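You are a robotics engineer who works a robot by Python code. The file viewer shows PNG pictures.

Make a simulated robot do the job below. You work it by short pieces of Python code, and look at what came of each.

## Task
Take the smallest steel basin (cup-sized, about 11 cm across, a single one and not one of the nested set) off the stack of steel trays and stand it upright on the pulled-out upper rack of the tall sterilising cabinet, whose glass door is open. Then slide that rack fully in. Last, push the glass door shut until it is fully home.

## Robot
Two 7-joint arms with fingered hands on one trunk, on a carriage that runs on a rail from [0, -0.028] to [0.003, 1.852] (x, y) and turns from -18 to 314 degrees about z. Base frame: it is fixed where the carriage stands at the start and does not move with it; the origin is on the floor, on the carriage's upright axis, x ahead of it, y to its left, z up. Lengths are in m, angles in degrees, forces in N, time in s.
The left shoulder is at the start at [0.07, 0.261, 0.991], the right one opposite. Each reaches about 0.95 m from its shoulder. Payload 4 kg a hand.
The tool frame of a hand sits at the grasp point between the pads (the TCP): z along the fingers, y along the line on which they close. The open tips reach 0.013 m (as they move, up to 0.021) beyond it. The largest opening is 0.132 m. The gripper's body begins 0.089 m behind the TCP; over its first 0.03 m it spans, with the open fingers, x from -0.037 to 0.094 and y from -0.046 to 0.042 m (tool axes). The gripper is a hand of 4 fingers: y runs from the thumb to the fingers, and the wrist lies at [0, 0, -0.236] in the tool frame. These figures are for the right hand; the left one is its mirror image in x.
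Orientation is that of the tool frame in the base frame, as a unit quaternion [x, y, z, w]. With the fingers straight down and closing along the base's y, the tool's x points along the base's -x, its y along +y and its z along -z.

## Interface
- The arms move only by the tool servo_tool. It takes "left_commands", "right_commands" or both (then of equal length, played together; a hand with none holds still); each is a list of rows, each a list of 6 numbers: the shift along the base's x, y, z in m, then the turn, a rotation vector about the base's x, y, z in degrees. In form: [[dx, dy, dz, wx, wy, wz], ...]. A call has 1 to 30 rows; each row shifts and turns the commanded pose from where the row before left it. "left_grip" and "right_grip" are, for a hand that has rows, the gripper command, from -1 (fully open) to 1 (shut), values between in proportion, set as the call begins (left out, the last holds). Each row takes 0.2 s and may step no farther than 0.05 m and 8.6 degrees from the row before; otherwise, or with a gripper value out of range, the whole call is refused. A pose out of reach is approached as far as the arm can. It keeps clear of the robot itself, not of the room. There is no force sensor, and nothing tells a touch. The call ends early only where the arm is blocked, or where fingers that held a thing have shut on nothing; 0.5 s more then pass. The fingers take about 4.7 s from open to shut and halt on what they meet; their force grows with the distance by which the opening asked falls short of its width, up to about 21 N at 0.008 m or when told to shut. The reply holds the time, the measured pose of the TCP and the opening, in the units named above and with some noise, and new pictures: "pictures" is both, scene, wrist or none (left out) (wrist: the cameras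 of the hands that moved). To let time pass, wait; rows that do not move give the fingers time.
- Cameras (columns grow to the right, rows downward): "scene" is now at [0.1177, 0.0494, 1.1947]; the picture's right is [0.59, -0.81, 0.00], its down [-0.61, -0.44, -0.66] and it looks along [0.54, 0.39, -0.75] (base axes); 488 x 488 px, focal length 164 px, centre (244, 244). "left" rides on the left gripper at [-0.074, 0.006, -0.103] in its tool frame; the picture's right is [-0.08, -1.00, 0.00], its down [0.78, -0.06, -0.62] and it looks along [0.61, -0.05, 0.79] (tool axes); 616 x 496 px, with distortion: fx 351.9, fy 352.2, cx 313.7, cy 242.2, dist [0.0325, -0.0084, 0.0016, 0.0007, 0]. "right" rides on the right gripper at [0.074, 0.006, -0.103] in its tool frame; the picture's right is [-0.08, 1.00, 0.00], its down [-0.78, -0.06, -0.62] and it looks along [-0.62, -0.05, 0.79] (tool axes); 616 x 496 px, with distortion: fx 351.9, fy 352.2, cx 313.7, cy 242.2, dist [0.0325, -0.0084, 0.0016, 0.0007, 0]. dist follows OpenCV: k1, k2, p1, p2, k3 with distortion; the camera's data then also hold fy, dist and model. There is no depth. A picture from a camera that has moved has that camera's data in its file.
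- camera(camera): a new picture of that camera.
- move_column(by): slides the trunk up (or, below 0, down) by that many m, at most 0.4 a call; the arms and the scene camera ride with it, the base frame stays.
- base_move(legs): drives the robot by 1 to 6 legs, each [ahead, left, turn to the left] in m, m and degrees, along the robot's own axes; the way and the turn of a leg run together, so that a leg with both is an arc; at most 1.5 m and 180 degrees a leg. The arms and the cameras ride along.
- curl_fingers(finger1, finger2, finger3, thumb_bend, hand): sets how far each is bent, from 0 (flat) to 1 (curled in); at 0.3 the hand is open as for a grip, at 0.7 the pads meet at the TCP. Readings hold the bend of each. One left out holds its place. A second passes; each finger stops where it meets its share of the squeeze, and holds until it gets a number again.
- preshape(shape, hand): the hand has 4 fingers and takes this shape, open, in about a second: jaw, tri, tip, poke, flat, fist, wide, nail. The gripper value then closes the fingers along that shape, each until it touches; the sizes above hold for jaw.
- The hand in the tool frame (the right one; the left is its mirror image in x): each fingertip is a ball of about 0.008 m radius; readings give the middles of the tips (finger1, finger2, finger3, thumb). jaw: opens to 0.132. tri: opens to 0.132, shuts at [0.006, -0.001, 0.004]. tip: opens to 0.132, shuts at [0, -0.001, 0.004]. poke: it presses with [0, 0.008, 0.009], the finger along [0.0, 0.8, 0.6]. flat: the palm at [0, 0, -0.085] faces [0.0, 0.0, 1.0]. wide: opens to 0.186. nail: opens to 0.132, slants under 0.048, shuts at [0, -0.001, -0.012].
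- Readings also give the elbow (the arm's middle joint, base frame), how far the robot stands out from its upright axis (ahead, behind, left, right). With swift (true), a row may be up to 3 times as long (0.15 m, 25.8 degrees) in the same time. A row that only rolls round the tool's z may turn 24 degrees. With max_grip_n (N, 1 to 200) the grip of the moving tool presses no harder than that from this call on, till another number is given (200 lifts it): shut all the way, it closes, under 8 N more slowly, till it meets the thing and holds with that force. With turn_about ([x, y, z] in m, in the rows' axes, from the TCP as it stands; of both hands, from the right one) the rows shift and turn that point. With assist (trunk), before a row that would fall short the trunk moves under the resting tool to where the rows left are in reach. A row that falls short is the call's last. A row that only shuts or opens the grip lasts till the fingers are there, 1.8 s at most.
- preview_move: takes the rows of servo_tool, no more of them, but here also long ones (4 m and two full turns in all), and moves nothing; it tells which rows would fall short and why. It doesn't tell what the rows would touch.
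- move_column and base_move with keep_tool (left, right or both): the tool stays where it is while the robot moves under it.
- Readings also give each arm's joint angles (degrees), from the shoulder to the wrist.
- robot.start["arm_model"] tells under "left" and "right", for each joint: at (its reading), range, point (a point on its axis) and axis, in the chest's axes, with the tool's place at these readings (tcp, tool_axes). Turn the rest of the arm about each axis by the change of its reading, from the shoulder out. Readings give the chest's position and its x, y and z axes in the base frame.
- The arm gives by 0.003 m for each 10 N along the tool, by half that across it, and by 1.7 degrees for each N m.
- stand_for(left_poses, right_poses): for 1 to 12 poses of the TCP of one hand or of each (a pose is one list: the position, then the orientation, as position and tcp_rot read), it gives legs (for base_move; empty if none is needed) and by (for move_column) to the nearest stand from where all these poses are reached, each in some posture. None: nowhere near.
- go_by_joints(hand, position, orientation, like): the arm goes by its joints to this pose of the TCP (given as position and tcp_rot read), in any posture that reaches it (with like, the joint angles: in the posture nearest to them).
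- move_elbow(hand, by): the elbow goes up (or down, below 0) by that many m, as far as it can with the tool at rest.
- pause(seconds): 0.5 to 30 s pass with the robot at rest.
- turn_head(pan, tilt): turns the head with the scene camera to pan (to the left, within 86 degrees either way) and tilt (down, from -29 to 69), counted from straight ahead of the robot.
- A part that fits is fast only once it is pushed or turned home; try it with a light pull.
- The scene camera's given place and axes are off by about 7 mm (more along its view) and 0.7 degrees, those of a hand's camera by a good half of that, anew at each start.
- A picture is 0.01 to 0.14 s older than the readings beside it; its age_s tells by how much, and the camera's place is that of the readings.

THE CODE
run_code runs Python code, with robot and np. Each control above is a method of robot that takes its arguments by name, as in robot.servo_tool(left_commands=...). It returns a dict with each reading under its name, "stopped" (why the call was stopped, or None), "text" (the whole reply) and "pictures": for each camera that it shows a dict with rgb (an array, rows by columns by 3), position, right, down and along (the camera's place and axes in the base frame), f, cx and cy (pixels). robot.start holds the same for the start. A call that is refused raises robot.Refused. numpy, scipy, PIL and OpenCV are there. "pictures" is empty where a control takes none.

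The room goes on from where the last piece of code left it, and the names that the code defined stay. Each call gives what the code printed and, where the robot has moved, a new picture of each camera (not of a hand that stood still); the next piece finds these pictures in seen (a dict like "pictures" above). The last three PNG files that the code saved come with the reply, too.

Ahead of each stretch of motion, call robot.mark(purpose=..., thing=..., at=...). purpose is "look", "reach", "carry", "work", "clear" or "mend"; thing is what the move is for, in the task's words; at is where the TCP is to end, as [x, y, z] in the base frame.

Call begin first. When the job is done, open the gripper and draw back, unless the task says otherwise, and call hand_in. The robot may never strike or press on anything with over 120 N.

Request:
begin()

```text
The code runs in /workdir/runs/start0.
time_s: 0.0
left_position: [0.4341, 0.5056, 1.1097]
left_tcp_rot: [0.0, 1.0, 0.001, 0.001]
left_opening: 0.1318
left_shape: jaw
left_bend: [0.3, 0.3, 0.3, 0.3]
left_fingertips: [[-0.0232, 0.0727, 0.0052], [-0.0002, 0.0741, 0.0056], [0.0231, 0.0739, 0.0053], [0.0004, -0.0759, 0.0044]]
left_joint angles: [-5.2, 130.5, 16.0, 75.3, -51.7, 106.3, -91.2]
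left_elbow: [0.1235, 0.5404, 1.2324]
right_position: [0.5512, 0.0891, 1.1309]
right_tcp_rot: [0.0, 1.0, 0.0, 0.0]
right_opening: 0.132
right_shape: jaw
right_bend: [0.3, 0.3, 0.3, 0.3]
right_fingertips: [[0.0231, 0.0742, 0.0054], [0.0004, 0.0736, 0.0052], [-0.023, 0.0734, 0.0044], [0.0002, -0.0749, 0.0035]]
right_joint angles: [128.2, -14.4, -81.4, 41.6, 117.8, -115.2, -24.8]
right_elbow: [0.3477, -0.1358, 1.2137]
trunk travel left (down, up): [-0.468, 0.472]
robot x, y, heading: [-0.0005, 0.0005, -0.1]
stands out: [0.599, 0.218, 2.062, 0.331]
chest position: [-0.0006, 0.0005, 0.9907]
chest axes: [[1.0, 0.0, 0.0], [0.0, 1.0, 0.0], [0.0, 0.0, 1.0]]
head pan, tilt: [36.0, 48.5]
at 0 s; pictures: scene, right, left
```

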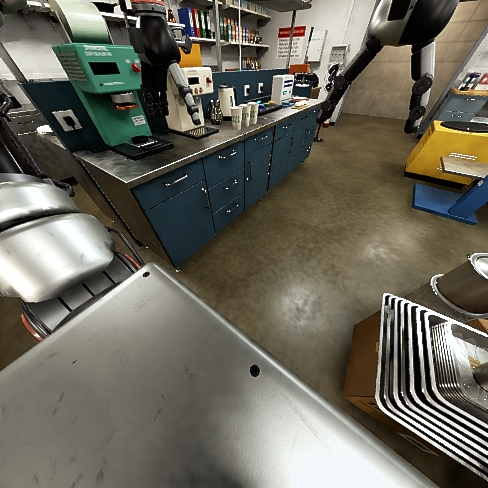

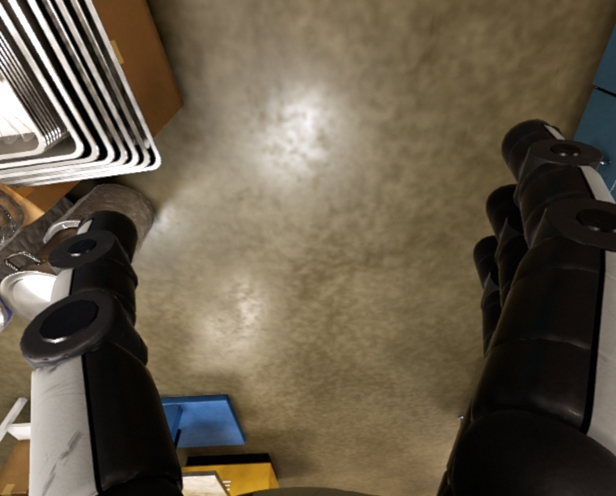

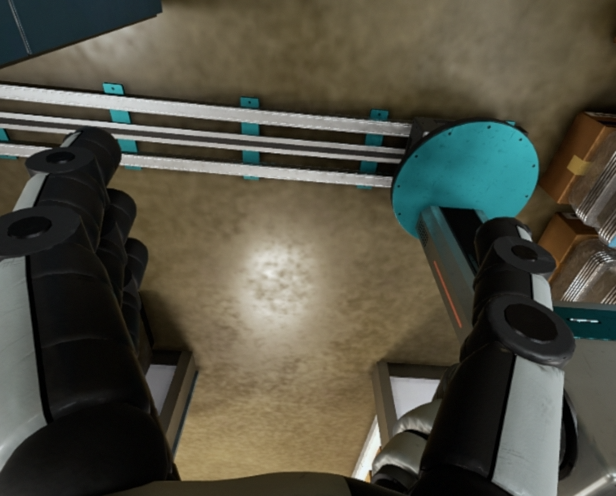

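```python
import numpy as np, json
from PIL import Image
print({k:v for k,v in robot.start.items() if k not in('pictures','text')})
def save(pic,name,scale=2,crop=None):
    im=Image.fromarray(np.asarray(pic['rgb']).astype(np.uint8))
    if crop: im=im.crop(crop)
    im=im.resize((int(im.width*scale),int(im.height*scale)),Image.LANCZOS)
    im.save(name)
P={}
P['s0']=robot.start['pictures']['scene']
P['r0']=robot.start['pictures']['right']
P['l0']=robot.start['pictures']['left']
print({k:v for k,v in P['s0'].items() if k!='rgb'})
print({k:v for k,v in P['r0'].items() if k!='rgb'})
robot.mark(purpose="look",thing="stack of steel trays and sterilising cabinet",at=robot.start['right_position'])
r=robot.turn_head(pan=-45,tilt=35)
P['s1']=r['pictures']['scene']
print(r['text'])
save(P['s1'],'s1.png',2)
```

```text
{'stopped': None, 'time_s': 0.0, 'left_position': [0.4341, 0.5056, 1.1097], 'left_tcp_rot': [0.0, 1.0, 0.001, 0.001], 'left_opening': 0.1318, 'left_shape': 'jaw', 'left_bend': [0.3, 0.3, 0.3, 0.3], 'left_fingertips': [[-0.0232, 0.0727, 0.0052], [-0.0002, 0.0741, 0.0056], [0.0231, 0.0739, 0.0053], [0.0004, -0.0759, 0.0044]], 'left_joint angles': [-5.2, 130.5, 16.0, 75.3, -51.7, 106.3, -91.2], 'left_elbow': [0.1235, 0.5404, 1.2324], 'right_position': [0.5512, 0.0891, 1.1309], 'right_tcp_rot': [0.0, 1.0, 0.0, 0.0], 'right_opening': 0.132, 'right_shape': 'jaw', 'right_bend': [0.3, 0.3, 0.3, 0.3], 'right_fingertips': [[0.0231, 0.0742, 0.0054], [0.0004, 0.0736, 0.0052], [-0.023, 0.0734, 0.0044], [0.0002, -0.0749, 0.0035]], 'right_joint angles': [128.2, -14.4, -81.4, 41.6, 117.8, -115.2, -24.8], 'right_elbow': [0.3477, -0.1358, 1.2137], 'trunk travel left (down, up)': [-0.468, 0.472], 'robot x, y, heading': [-0.0005, 0.0005, -0.1], 'stands out': [0.599, 0.218, 2.062, 0.331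], 'chest position': [-0.0006, 0.0005, 0.9907], 'chest axes': [[1.0, 0.0, 0.0], [0.0, 1.0, 0.0], [0.0, 0.0, 1.0]], 'head pan, tilt': [36.0, 48.5], 'arm_model': {'left': {'at': [-5.21, 130.48, 16.0, 75.3, -51.73, 106.34, -91.15], 'range': [[-66.0, 170.0], [-23.0, 147.0], [-147.0, 147.0], [2.0, 144.0], [-164.0, 164.0], [-115.0, 115.0], [-172.0, 172.0]], 'point': [[0.07, 0.1879, 0.0], [0.07, 0.261, 0.0], [0.0766, 0.346, 0.0723], [0.1226, 0.5388, 0.2447], [0.218, 0.5654, 0.2931], [0.4349, 0.5051, 0.3563], [0.4349, 0.5052, 0.3013]], 'axis': [[0.0, -1.0, 0.0], [0.9959, 0.0, -0.0909], [-0.059, -0.7607, -0.6465], [0.208, 0.624, -0.7532], [-0.9594, -0.0199, -0.2815], [-0.0208, 0.9998, 0.0002], [-0.0002, -0.0002, 1.0]], 'slides': [False, False, False, False, False, False, False], 'tcp': [0.435, 0.5052, 0.1199], 'tool_axes': [[-1.0, -0.0007, -0.0002], [-0.0007, 1.0, 0.0002], [0.0002, 0.0002, -1.0]]}, 'right': {'at': [128.2, -14.37, -81.35, 41.61, 117.84, -115.16, -24.79], 'range': [[-66.0, 170.0], [-23.0, 147.0], [-147.0, 147.0], [2.0, 144.0], [-164.0, 164.0], [-115.0, 115.0], [-172.0, 172.0]], 'point': [[0.07, -0.1879, 0.0], [0.07, -0.261, 0.0], [0.1551, -0.2333, 0.067], [0.3447, -0.1386, 0.2221], [0.4074, -0.069, 0.2804], [0.5514, 0.0884, 0.376], [0.5514, 0.0884, 0.321]], 'axis': [[0.0, -1.0, 0.0], [0.6183, 0.0, -0.7859], [0.7613, 0.2481, 0.599], [-0.582, -0.1457, 0.8], [0.3795, 0.8215, 0.4256], [0.9078, -0.4195, 0.0002], [0.0004, 0.0003, -1.0]], 'slides': [False, False, False, False, False, False, False], 'tcp': [0.5515, 0.0885, 0.1397], 'tool_axes': [[-1.0, 0.0001, -0.0004], [0.0001, 1.0, 0.0003], [0.0004, 0.0003, -1.0]]}}}
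{'position': array([0.1177, 0.0494, 1.1947]), 'right': array([ 0.5884, -0.8086,  0.    ]), 'down': array([-0.6052, -0.4404, -0.6631]), 'along': array([ 0.5362,  0.3902, -0.7485]), 'f': 163.5, 'cx': 244.0, 'cy': 244.0, 'age_s': 0.071}
{'position': array([0.4757, 0.0925, 1.2339]), 'right': array([7.74e-02, 9.97e-01, 4.00e-04]), 'down': array([ 0.7848, -0.0611,  0.6167]), 'along': array([ 0.6148, -0.0474, -0.7872]), 'f': 351.9, 'cx': 313.7, 'cy': 242.2, 'fy': 352.2, 'dist': array([ 0.0325, -0.0084,  0.0016,  0.0007,  0.    ]), 'model': 'radial', 'age_s': 0.073}
time_s: 1.9
left_position: [0.4341, 0.5056, 1.1098]
left_tcp_rot: [0.0, 1.0, 0.001, 0.001]
left_opening: 0.1318
left_shape: jaw
left_bend: [0.3, 0.3, 0.3, 0.3]
left_fingertips: [[-0.0232, 0.0727, 0.0052], [-0.0002, 0.0741, 0.0056], [0.0231, 0.0739, 0.0053], [0.0004, -0.0759, 0.0044]]
left_joint angles: [-5.2, 130.5, 16.0, 75.3, -51.7, 106.3, -91.2]
left_elbow: [0.1235, 0.5404, 1.2324]
right_position: [0.5512, 0.0891, 1.1309]
right_tcp_rot: [0.0, 1.0, 0.0, 0.0]
right_opening: 0.132
right_shape: jaw
right_bend: [0.3, 0.3, 0.3, 0.3]
right_fingertips: [[0.0231, 0.0742, 0.0054], [0.0004, 0.0736, 0.0052], [-0.023, 0.0734, 0.0044], [0.0002, -0.0749, 0.0035]]
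right_joint angles: [128.2, -14.4, -81.4, 41.6, 117.8, -115.2, -24.8]
right_elbow: [0.3477, -0.1358, 1.2137]
trunk travel left (down, up): [-0.468, 0.472]
robot x, y, heading: [-0.0005, 0.0005, -0.1]
stands out: [0.599, 0.219, 2.062, 0.331]
chest position: [-0.0006, 0.0005, 0.9907]
chest axes: [[1.0, 0.0, 0.0], [0.0, 1.0, 0.0], [0.0, 0.0, 1.0]]
head pan, tilt: [-44.9, 35.0]
at 2 s; pictures: scene, s1.png
```

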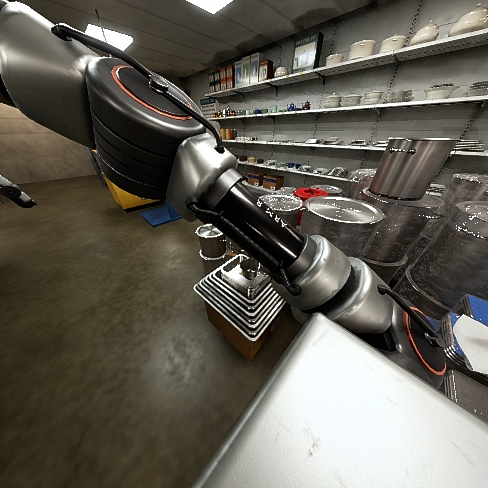

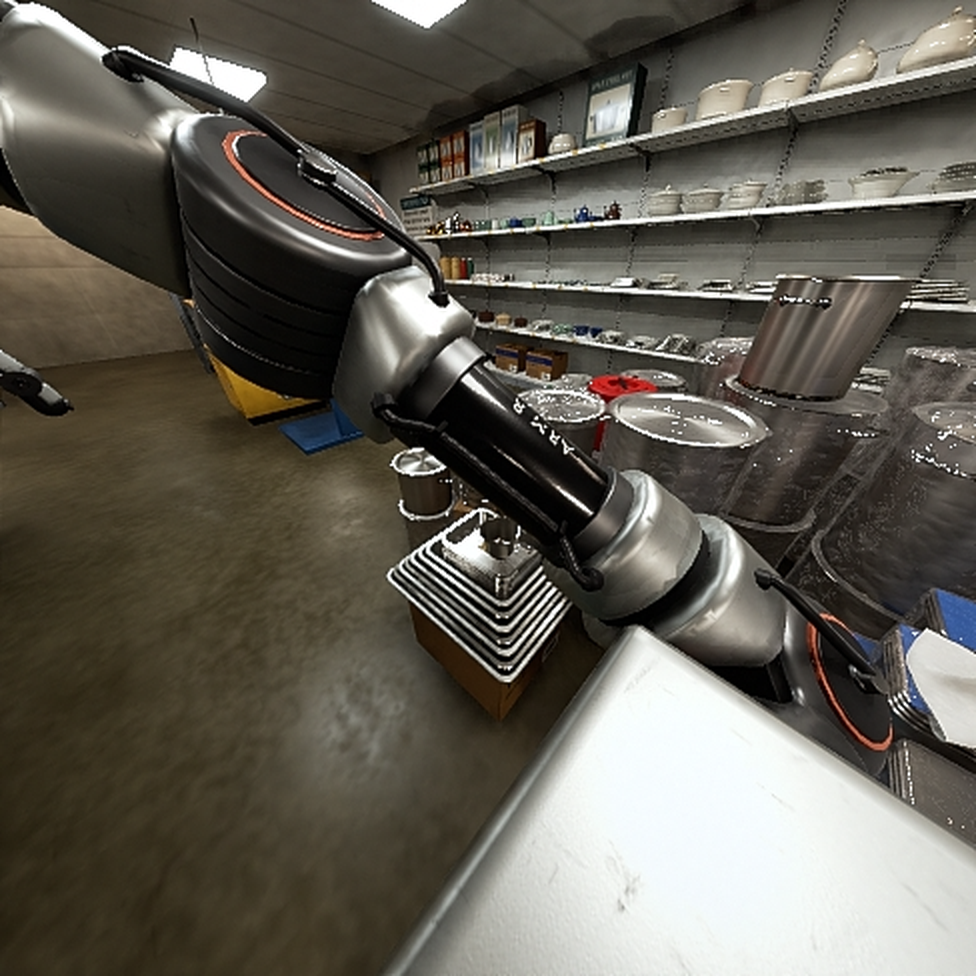

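```python
save(P['s1'],'s1c.png',8,(185,220,305,340))
robot.mark(purpose="look",thing="sterilising cabinet",at=robot.start['right_position'])
r=robot.turn_head(pan=86,tilt=15)
P['s2']=r['pictures']['scene']
print({k:v for k,v in P['s2'].items() if k!='rgb'})
print({k:v for k,v in P['s1'].items() if k!='rgb'})
save(P['s2'],'s2.png',2)
```

```text
{'position': array([0.0573, 0.1011, 1.2505]), 'right': array([ 0.9974, -0.0721,  0.    ]), 'down': array([-0.0186, -0.2569, -0.9663]), 'along': array([ 0.0697,  0.9637, -0.2576]), 'f': 163.5, 'cx': 244.0, 'cy': 244.0, 'age_s': 0.08}
{'position': array([ 0.1171, -0.0669,  1.2158]), 'right': array([-0.706 , -0.7082,  0.    ]), 'down': array([-0.4059,  0.4047, -0.8194]), 'along': array([ 0.5803, -0.5785, -0.5732]), 'f': 163.5, 'cx': 244.0, 'cy': 244.0, 'age_s': 0.07}
at 4 s; pictures: scene, s1c.png, s2.png
```

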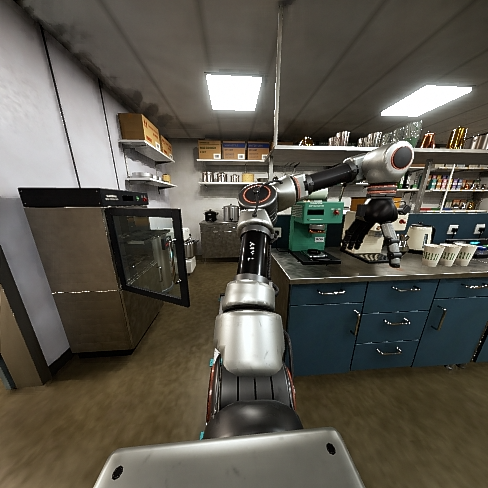

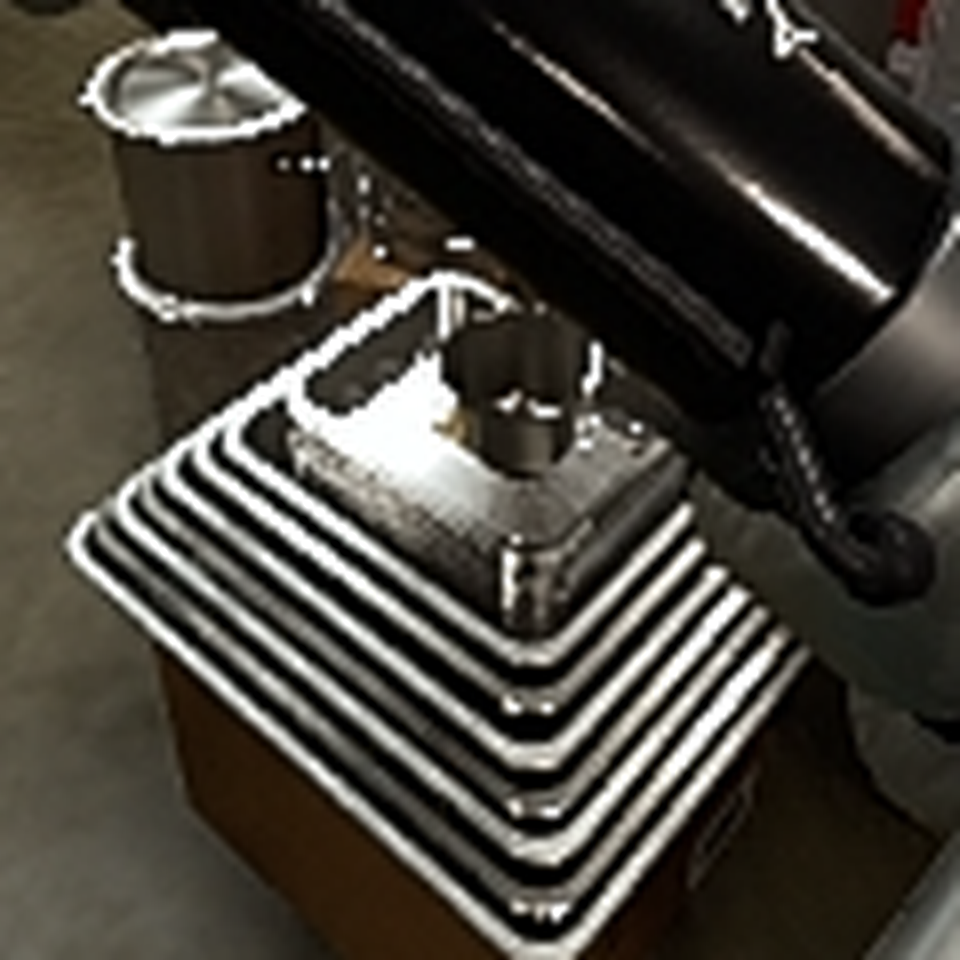

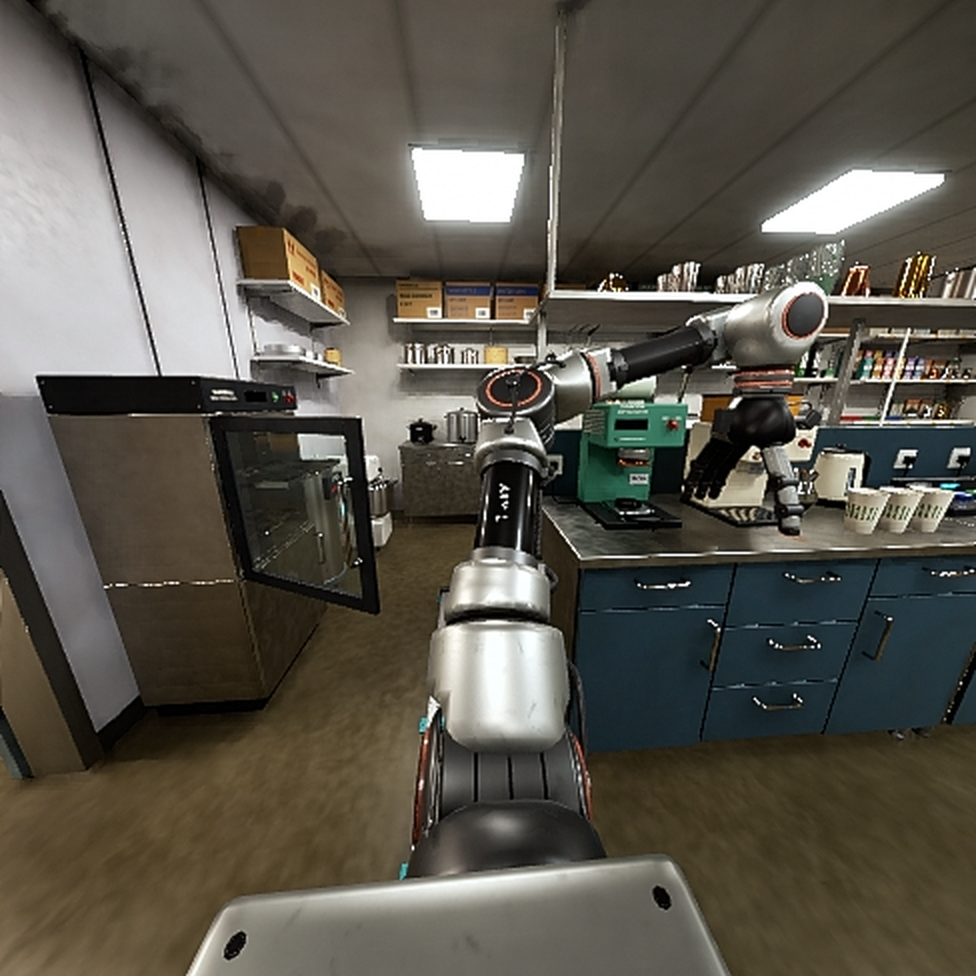

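```python
import cv2
from scipy.spatial.transform import Rotation as Rot
def KD(pic):
    K=np.array([[pic['f'],0,pic['cx']],[0,pic.get('fy',pic['f']),pic['cy']],[0,0,1]],float)
    D=np.array(pic.get('dist',np.zeros(5)),float)
    return K,D
def Rc(pic):
    M=np.array([pic['right'],pic['down'],pic['along']],float).T
    u,s,vt=np.linalg.svd(M); return u@vt
def ray(pic,u,v):
    K,D=KD(pic)
    p=cv2.undistortPoints(np.array([[[u,v]]],float),K,D)[0,0]
    d=Rc(pic)@np.array([p[0],p[1],1.]); return np.array(pic['position'],float),d/np.linalg.norm(d)
def proj(pic,X):
    K,D=KD(pic); X=np.atleast_2d(np.array(X,float))
    Xc=(X-np.array(pic['position']))@Rc(pic)
    return cv2.projectPoints(Xc,np.zeros(3),np.zeros(3),K,D)[0][:,0]
def onplane(pic,u,v,val,ax=2):
    o,d=ray(pic,u,v); t=(val-o[ax])/d[ax]; return o+t*d
def tri(*obs):
    A=np.zeros((3,3));b=np.zeros(3);rs=[]
    for pic,u,v in obs:
        o,d=ray(pic,u,v); M=np.eye(3)-np.outer(d,d);A+=M;b+=M@o;rs.append((o,d))
    X=np.linalg.solve(A,b)
    return X,[round(float(np.linalg.norm(np.cross(X-o,d))),4) for o,d in rs]
np.set_printoptions(precision=4,suppress=True)
s=P['s2']
for n,(u,v) in dict(cab_front_near_bottom=(265,709),cab_back_near=(160,715),cab_front_far=(328,617),counter_corner=(586,756)).items():
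    print(n,onplane(s,u/2,v/2,0))
save(P['s2'],'s2c.png',5,(10,170,210,370))
save(P['s0'],'s0c.png',6,(338,240,488,450))
save(P['r0'],'r0c.png',4,(0,0,240,330))
```

```text
cab_front_near_bottom [-0.7983  1.2537  0.    ]
cab_back_near [-1.2138  1.2565  0.    ]
cab_front_far [-0.776   1.8585  0.    ]
counter_corner [0.4783 0.9728 0.    ]
at 4 s; pictures: s2c.png, s0c.png, r0c.png
```

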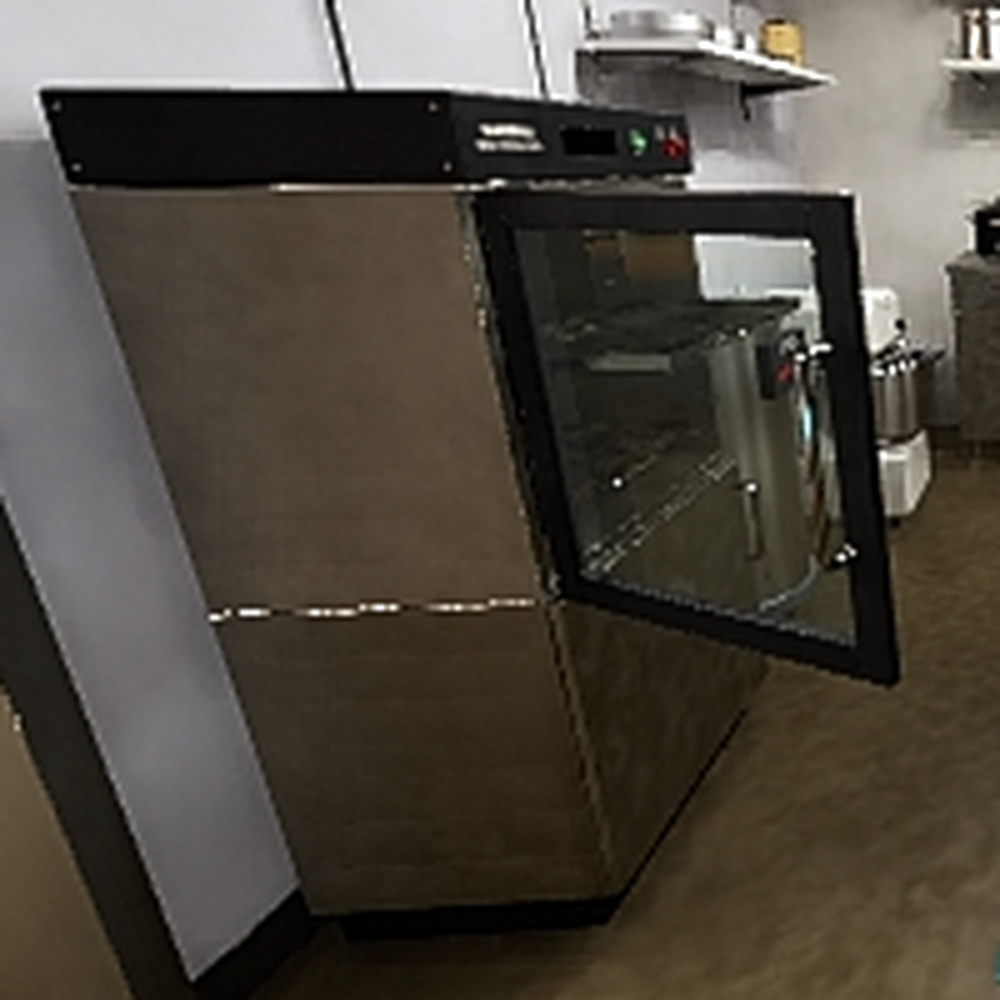

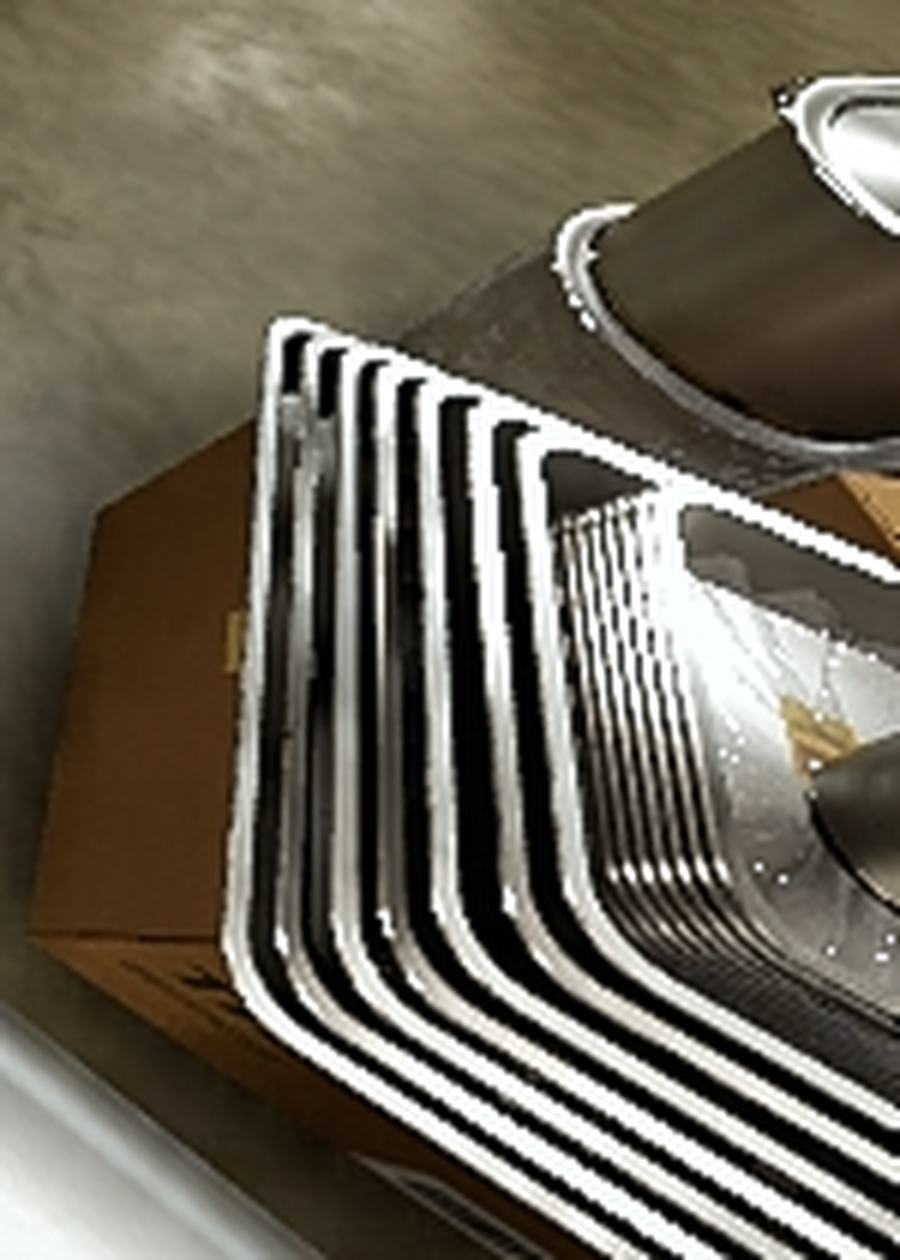

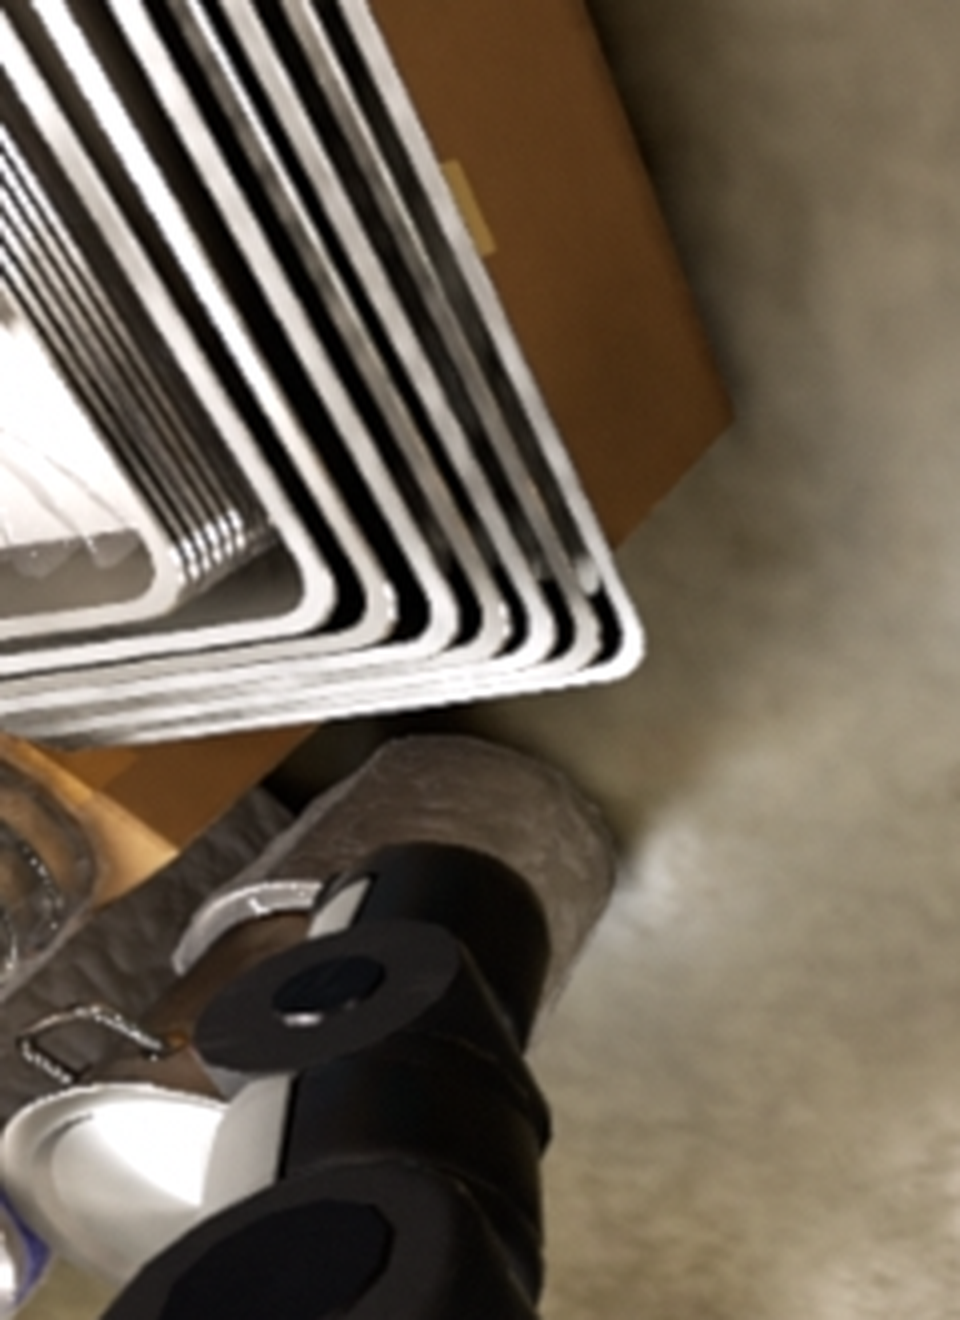

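```python
h=-0.5
print(tri((P['r0'],43.7+h,150+h),(P['s0'],449.7+h,321.7+h),(P['s1'],221.9+h,268.1+h)))
print(tri((P['r0'],158+h,166+h),(P['s0'],384.3+h,293.8+h),(P['s1'],194+h,287.9+h)))
print(tri((P['r0'],733/4+h,415/4+h),(P['s0'],338+97/6+h,240+512/6+h),(P['s1'],185+185/8+h,220+803/8+h)))
for z in (0.7,0.75,0.8,0.85):
    print(z,onplane(P['s1'],185+520/8+h,220+360/8+h,z),onplane(P['s1'],185+442/8+h,220+360/8+h,z),onplane(P['s1'],185+598/8+h,220+360/8+h,z))
robot.mark(purpose="look",thing="smallest steel basin",at=robot.start['right_position'])
r=robot.turn_head(pan=-12,tilt=60)
P['s3']=r['pictures']['scene']
print({k:v for k,v in P['s3'].items() if k!='rgb'})
save(P['s3'],'s3.png',2)
```

```text
(array([ 0.736 , -0.4831,  0.5298]), [0.0067, 0.0099, 0.005])
(array([ 0.8515, -0.3335,  0.3823]), [0.0112, 0.0106, 0.0048])
(array([ 0.7978, -0.3556,  0.037 ]), [0.0074, 0.0068, 0.0017])
0.7 [ 0.503  -0.4878  0.7   ] [ 0.5351 -0.4556  0.7   ] [ 0.4708 -0.52    0.7   ]
0.75 [ 0.4656 -0.447   0.75  ] [ 0.4946 -0.4179  0.75  ] [ 0.4365 -0.4761  0.75  ]
0.8 [ 0.4282 -0.4062  0.8   ] [ 0.4541 -0.3802  0.8   ] [ 0.4023 -0.4322  0.8   ]
0.85 [ 0.3908 -0.3654  0.85  ] [ 0.4135 -0.3426  0.85  ] [ 0.368  -0.3883  0.85  ]
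{'position': array([ 0.1192, -0.0146,  1.1792]), 'right': array([-0.2069, -0.9784,  0.    ]), 'down': array([-0.8469,  0.1791, -0.5006]), 'along': array([ 0.4898, -0.1036, -0.8657]), 'f': 163.5, 'cx': 244.0, 'cy': 244.0, 'age_s': 0.078}
at 7 s; pictures: scene, s3.png
```

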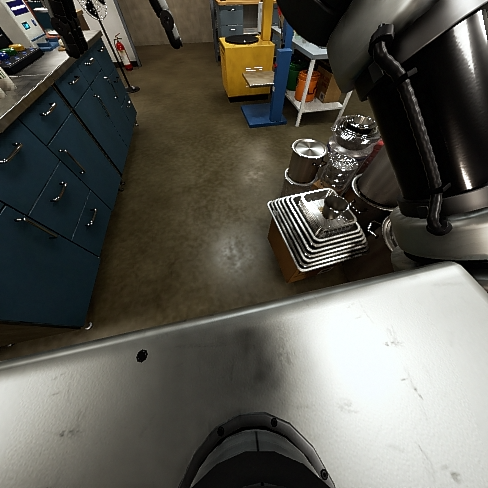

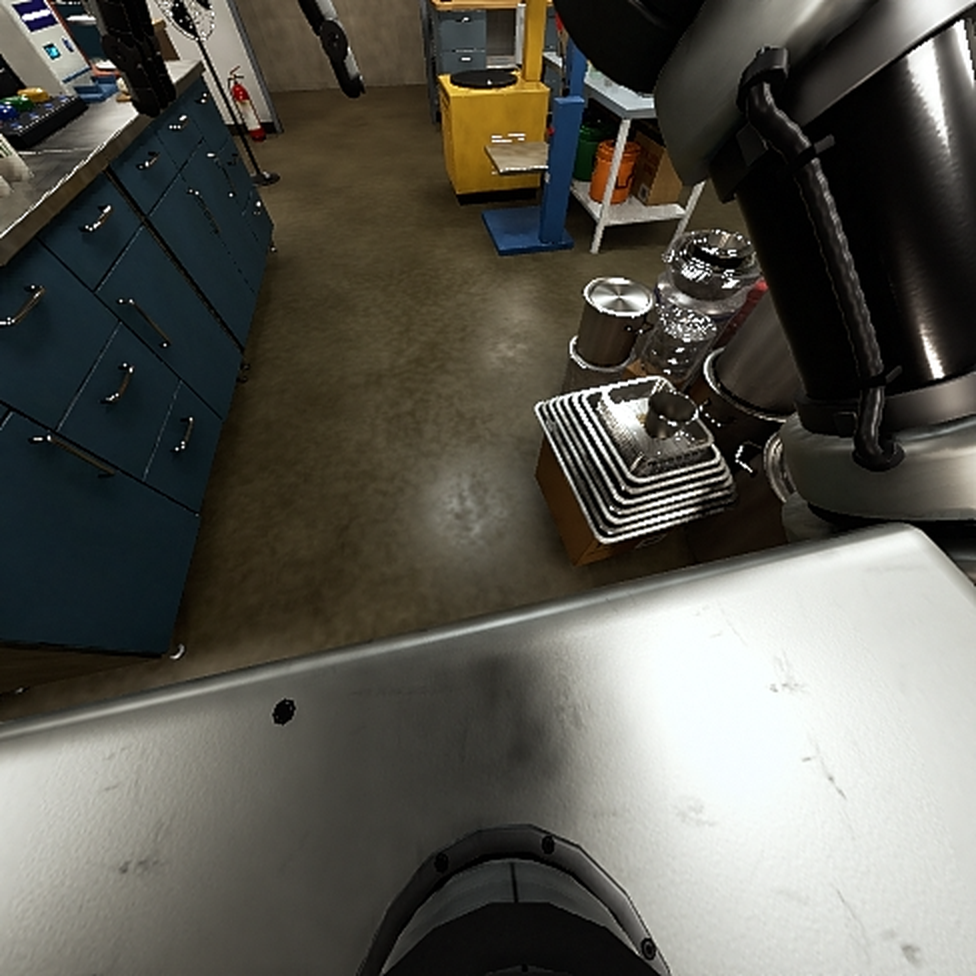

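```python
def cam(name,n=1):
    ps=[robot.camera(camera=name)['pictures'][name] for i in range(n)]
    p=dict(ps[-1]); p['rgb']=np.mean([np.asarray(q['rgb'],float) for q in ps],0).round().astype(np.uint8)
    return p
P['s3']=cam('scene',4)
save(P['s3'],'s3c.png',8,(260,160,380,290))
save(P['s3'],'s3d.png',6,(260,100,420,260))
```

```text
at 7 s; pictures: s3c.png, s3d.png
```

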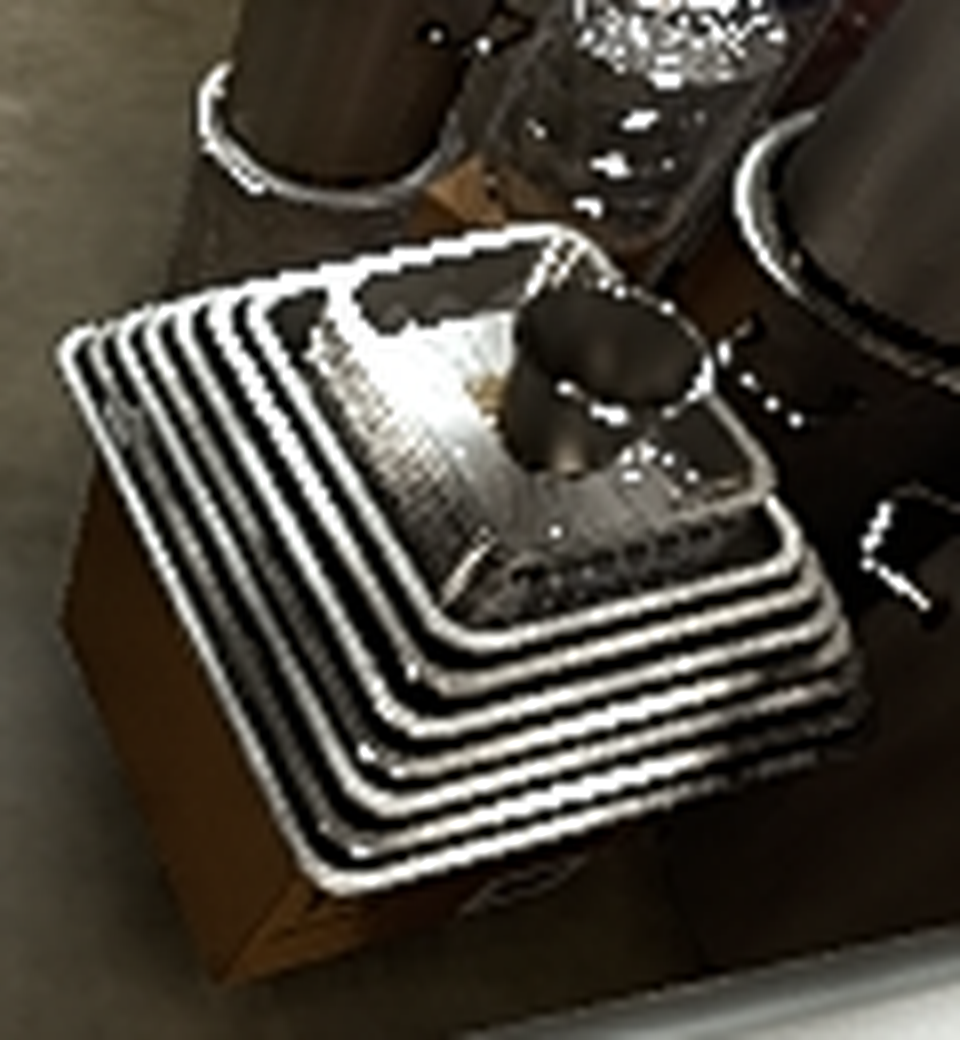

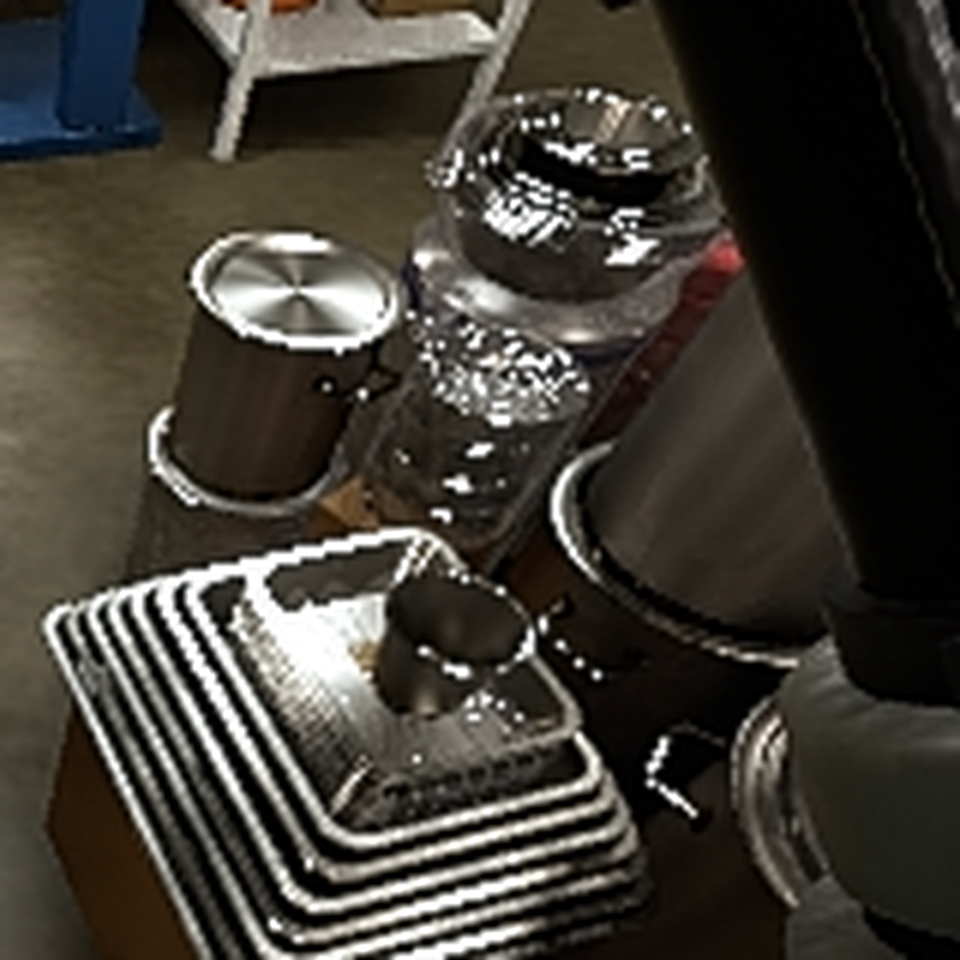

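```python
from scipy.optimize import least_squares
from PIL import ImageDraw
def circ(c,r,n=60):
    a=np.linspace(0,2*np.pi,n); return np.c_[c[0]+r*np.cos(a),c[1]+r*np.sin(a),np.full(n,c[2])]
def overlay(pic,name,curves,scale=2,crop=None,pts=None):
    im=Image.fromarray(np.asarray(pic['rgb']).astype(np.uint8))
    if crop is None: crop=(0,0,im.width,im.height)
    im=im.crop(crop); im=im.resize((int(im.width*scale),int(im.height*scale)),Image.LANCZOS)
    d=ImageDraw.Draw(im); cols=['red','lime','cyan','yellow','magenta','orange']
    for i,c in enumerate(curves):
        uv=(proj(pic,c)+0.5-np.array(crop[:2]))*scale
        d.line([tuple(p) for p in uv],fill=cols[i%6],width=1)
    if pts is not None:
        for i,p in enumerate((proj(pic,pts)+0.5-np.array(crop[:2]))*scale):
            d.ellipse([p[0]-3,p[1]-3,p[0]+3,p[1]+3],outline=cols[i%6])
    im.save(name)
print(tri((P['s3'],336.4,203.3),(P['s1'],249.5,264.5)))
print(tri((P['r0'],43.7+h,150+h),(P['s3'],260+335/8+h,160+285/8+h)))
for z in (0.55,0.58,0.6,0.62):
    pts=np.array([onplane(P['s3'],260+u/8+h,160+v/8+h,z) for u,v in [(515,325),(565,387),(610,413),(680,408),(710,375),(690,325),(620,290),(560,288)]])
    f=least_squares(lambda p:np.hypot(pts[:,0]-p[0],pts[:,1]-p[1])-p[2],[0.6,-0.6,0.05]); print(z,f.x,f.fun)
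for u,v in [(335,285),(565,228),(775,485),(490,555)]:
    print(onplane(P['s3'],260+u/8+h,160+v/8+h,0.53))
```

```text
(array([ 0.6169, -0.6122,  0.5475]), [0.0001, 0.0001])
(array([ 0.7325, -0.4781,  0.532 ]), [0.0093, 0.0093])
0.55 [ 0.6175 -0.6106  0.0581] [ 0.0048 -0.0046  0.0008  0.0002  0.0015  0.0007 -0.0031 -0.0003]
0.58 [ 0.5937 -0.5822  0.0553] [ 0.0046 -0.0044  0.0007  0.0002  0.0015  0.0007 -0.0029 -0.0003]
0.6 [ 0.5779 -0.5633  0.0535] [ 0.0044 -0.0043  0.0007  0.0002  0.0014  0.0007 -0.0028 -0.0003]
0.62 [ 0.562  -0.5443  0.0516] [ 0.0043 -0.0041  0.0007  0.0002  0.0014  0.0006 -0.0027 -0.0003]
[ 0.727  -0.4683  0.53  ]
[ 0.7466 -0.6508  0.53  ]
[ 0.5052 -0.6717  0.53  ]
[ 0.4924 -0.4737  0.53  ]
at 7 s; pictures: none, as the robot has not moved
```

```python
s=P['s2']
def c2(u,v): return (10+u/5+h,170+v/5+h)
print('plinth front near',onplane(s,*c2(612,922),0),'back',onplane(s,*c2(348,940),0))
for y in (1.2,1.25):
  print('y',y)
  for n,uv in dict(top_front=(450,92),top_back=(42,90),body_top_front=(458,187),mid=(535,603),bot=(615,897),hinge_top=(478,195),hinge_bot=(563,597)).items():
    print(n,onplane(s,*c2(*uv),y,1))
for z in (0.62,0.65,0.68):
    print('door free bottom',onplane(s,*c2(893,686),z))
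print('counter top corner',[onplane(s,580/2,560/2,z) for z in (0.8,0.85,0.9)])
print(tri((s,290,280),(P['s0'],127,184)))
print('counter floor', onplane(P['s0'],178,271,0),onplane(P['s3'],89,327,0),onplane(P['l0'],161,12,0))
save(P['l0'],'l0.png',2)
save(P['s0'],'s0.png',2)
```

```text
plinth front near [-0.8066  1.2598  0.    ] back [-1.2212  1.257   0.    ]
y 1.2
top_front [-0.736   1.2     1.3234]
top_back [-1.1855  1.2     1.3233]
body_top_front [-0.7507  1.2     1.2117]
mid [-0.77    1.2     0.6358]
bot [-0.7492  1.2     0.1135]
hinge_top [-0.7293  1.2     1.2019]
hinge_bot [-0.7307  1.2     0.6437]
y 1.25
top_front [-0.7721  1.25    1.3267]
top_back [-1.2421  1.25    1.3266]
body_top_front [-0.7875  1.25    1.2099]
mid [-0.8076  1.25    0.6078]
bot [-0.7859  1.25    0.0617]
hinge_top [-0.7651  1.25    1.1997]
hinge_bot [-0.7666  1.25    0.6161]
door free bottom [-0.2222  0.9943  0.62  ]
door free bottom [-0.2089  0.9518  0.65  ]
door free bottom [-0.1956  0.9093  0.68  ]
counter top corner [array([0.3889, 0.9506, 0.8   ]), array([0.3521, 0.8563, 0.85  ]), array([0.3153, 0.762 , 0.9   ])]
(array([0.3963, 0.9753, 0.7839]), [0.0037, 0.0037])
counter floor [0.3944 0.9459 0.    ] [0.3888 0.9488 0.    ] [0.3639 0.9416 0.    ]
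at 7 s; pictures: l0.png, s0.png
```

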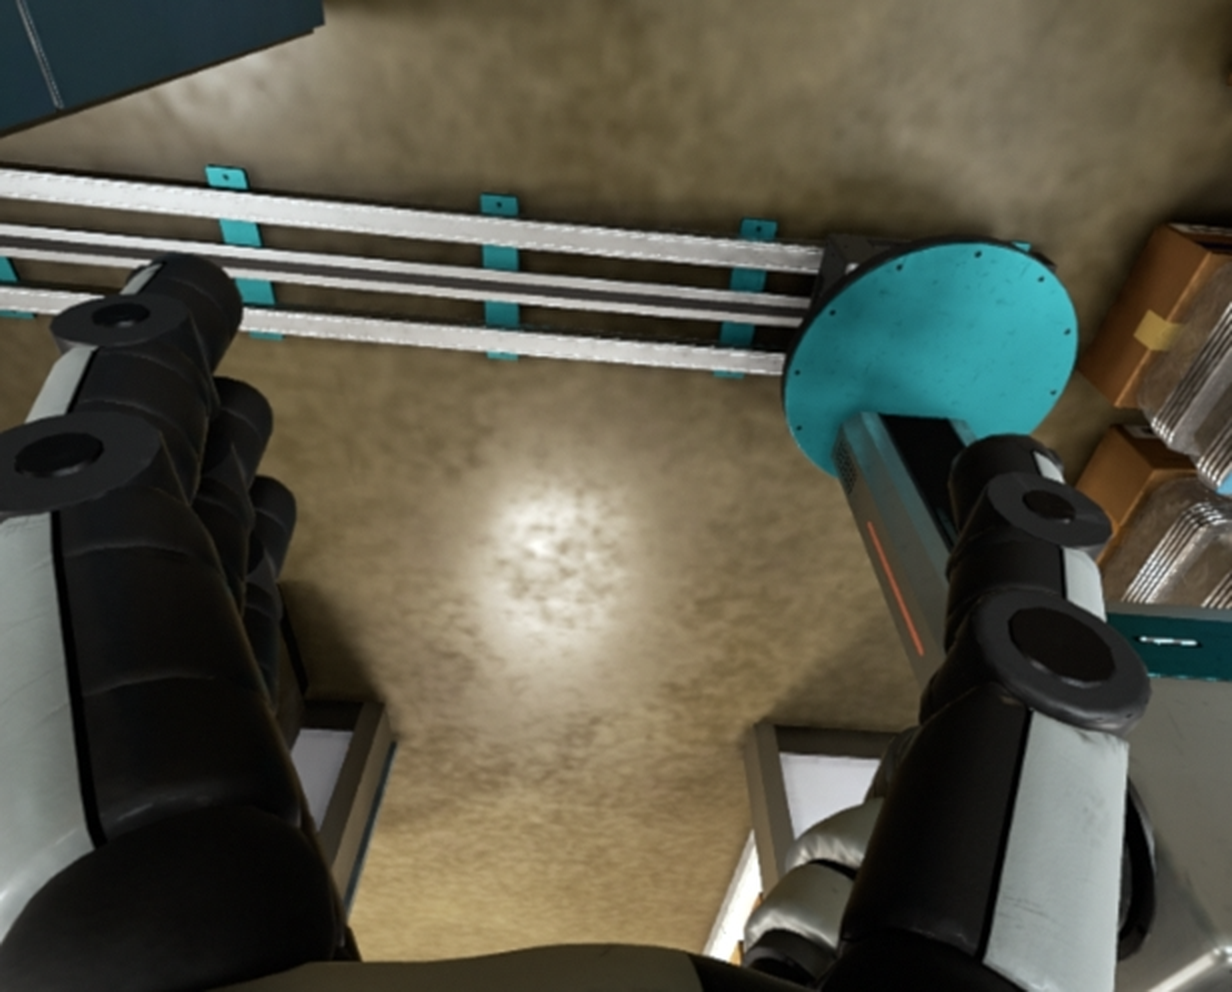

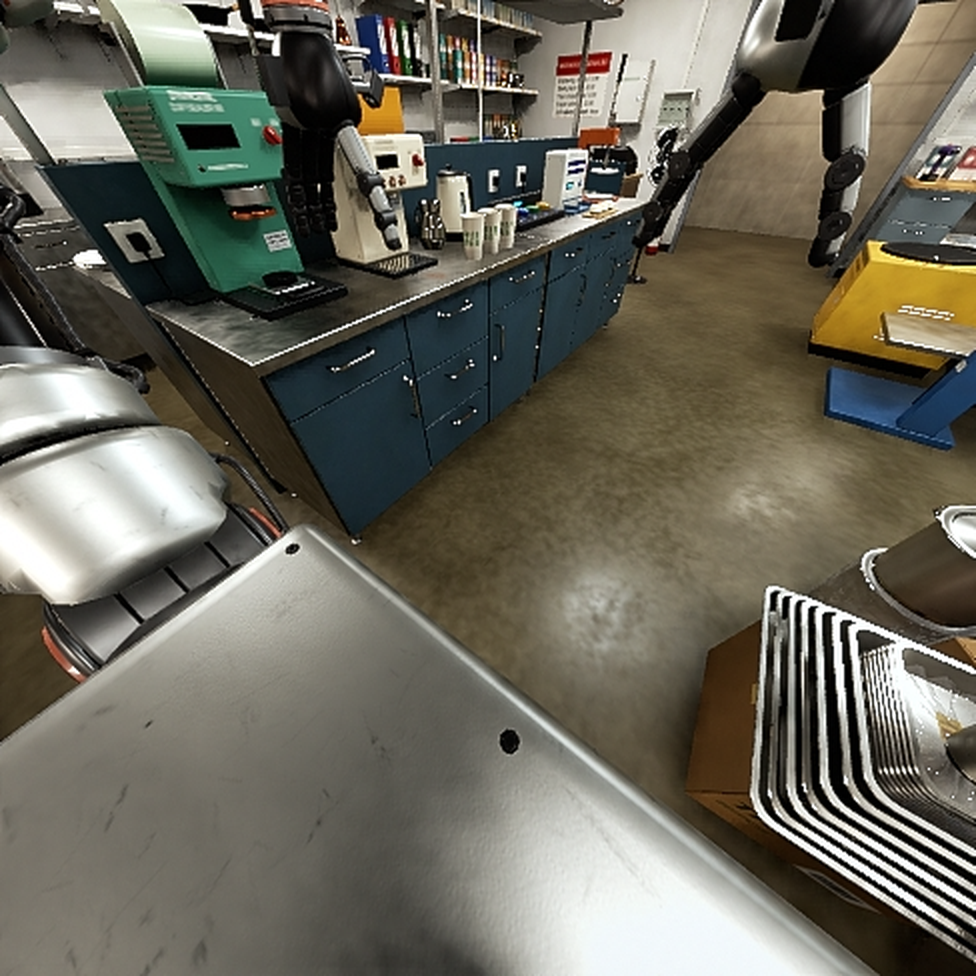

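```python
AM=robot.start['arm_model']
def fk(hand,q):
    m=AM[hand]; R=np.eye(3); t=np.zeros(3); pts=[]
    for i in range(7):
        p=np.array(m['point'][i]); a=np.array(m['axis'][i]); a=a/np.linalg.norm(a)
        pts.append(R@p+t)
        Ri=Rot.from_rotvec(a*np.radians(q[i]-m['at'][i])).as_matrix()
        t=R@(p-Ri@p)+t; R=R@Ri
    return R@np.array(m['tcp'])+t, R@np.array(m['tool_axes']).T, np.array(pts)
S=dict(robot.start)
def upd(r,show=True):
    for k,v in r.items():
        if k not in('pictures','text'): S[k]=v
    if show: print(r['text'])
    return r
def brief(r,hands=('right',)):
    upd(r,False)
    print('stopped',r['stopped'],'t',r.get('time_s'),'base',r.get('robot x, y, heading'),'chest',r.get('chest position'),'out',r.get('stands out'))
    for hd in hands:
        for k in('position','tcp_rot','opening','bend','fingertips','joint angles','elbow'): print(' ',hd,k,r.get(hd+'_'+k))
    ex=[l for l in r['text'].split('\n') if not any(l.startswith(p) for p in('left_','right_','time_s','trunk travel','robot x','stands out','chest ','head pan'))]
    if ex: print(ex)
    return r
def pose(hand): return np.array(S[hand+'_position'],float),Rot.from_quat(S[hand+'_tcp_rot'])
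from scipy.interpolate import PchipInterpolator, CubicSpline
from scipy.spatial.transform import Slerp
def sample(ps,Rs,step=0.045,ang=7.5,ramp=2):
    # dense ps,Rs -> rows with eased ends
    ps=np.array(ps); d=np.linalg.norm(np.diff(ps,axis=0),axis=1)/step
    a=np.degrees((Rs[1:]*Rs[:-1].inv()).magnitude())/ang
    c=np.r_[0,np.cumsum(np.maximum(d,a)+1e-9)]; L=c[-1]
    n=1
    while True:
        w=np.array([min(1,(i+1)/(ramp+1),(n-i)/(ramp+1)) for i in range(n)])
        if w.sum()>=L: break
        n+=1
    s=np.clip(np.r_[0,np.cumsum(w)/w.sum()*L],0,L)
    pp=np.c_[[np.interp(s,c,ps[:,k]) for k in range(3)]].T; RR=Slerp(c,Rs)(s)
    return np.c_[np.diff(pp,axis=0),np.degrees((RR[1:]*RR[:-1].inv()).as_rotvec())].round(5).tolist()
def path(hand,way,R1=None,step=0.045,ang=7.5,ramp=2,start=None):
    # Bezier through control points 'way' (last is the goal)
    p0,R0=start if start else pose(hand)
    cp=[p0]+[np.array(w,float) for w in way]; t=np.linspace(0,1,200)[:,None]
    while len(cp)>1: cp=[(1-t)*a+t*b for a,b in zip(cp[:-1],cp[1:])]
    ps=cp[0]; c=np.r_[0,np.cumsum(np.linalg.norm(np.diff(ps,axis=0),axis=1)+1e-9)]; c/=c[-1]
    Rs=Slerp([0,1],Rot.concatenate([R0,R1 if R1 is not None else R0]))(c)
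    return sample(ps,Rs,step,ang,ramp)
DOWN=Rot.from_quat([0,1,0,0])
print('chest screw',tri((P['s0'],254.5,370),(P['s3'],141.5,355.5)))
print('chest screw2',tri((P['s0'],146,274),(P['s2'],330.5,448.5)))
X,_=tri((P['s0'],254.5,370),(P['s3'],141.5,355.5)); z=X[2]
print(onplane(P['s0'],151,262,z),onplane(P['s3'],456,262,z),onplane(P['s2'],335,428,z),onplane(P['s2'],113,450,z))
rows=path('right',[[0.54,-0.45,1.1],[0.53,-0.585,0.75]],DOWN)
print(len(rows)); print(robot.preview_move(right_commands=rows)['text'])
print(robot.preview_move(right_commands=rows+[[0.07,0,-0.19,0,0,0]]))
```

```text
chest screw (array([0.1264, 0.049 , 1.0585]), [0.003, 0.003])
chest screw2 (array([0.1316, 0.1802, 1.0541]), [0.0028, 0.0028])
[0.1401 0.1823 1.0585] [ 0.136  -0.1919  1.0585] [0.1435 0.1917 1.0585] [-0.0407  0.1919  1.0585]
21
every row is in reach
right fingertips at the last pose, as now bent (base frame): [[0.507, -0.512, 0.745], [0.53, -0.512, 0.745], [0.553, -0.512, 0.745], [0.53, -0.661, 0.746]]
{'stopped': None, 'text': 'every row is in reach\nright fingertips at the last pose, as now bent (base frame): [[0.577, -0.512, 0.555], [0.6, -0.512, 0.555], [0.623, -0.512, 0.555], [0.6, -0.661, 0.556]]', 'every row is in reach': '', 'right fingertips at the last pose, as now bent (base frame)': [[0.577, -0.512, 0.555], [0.6, -0.512, 0.555], [0.623, -0.512, 0.555], [0.6, -0.661, 0.556]], 'pictures': {}}
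at 7 s; pictures: scene
```

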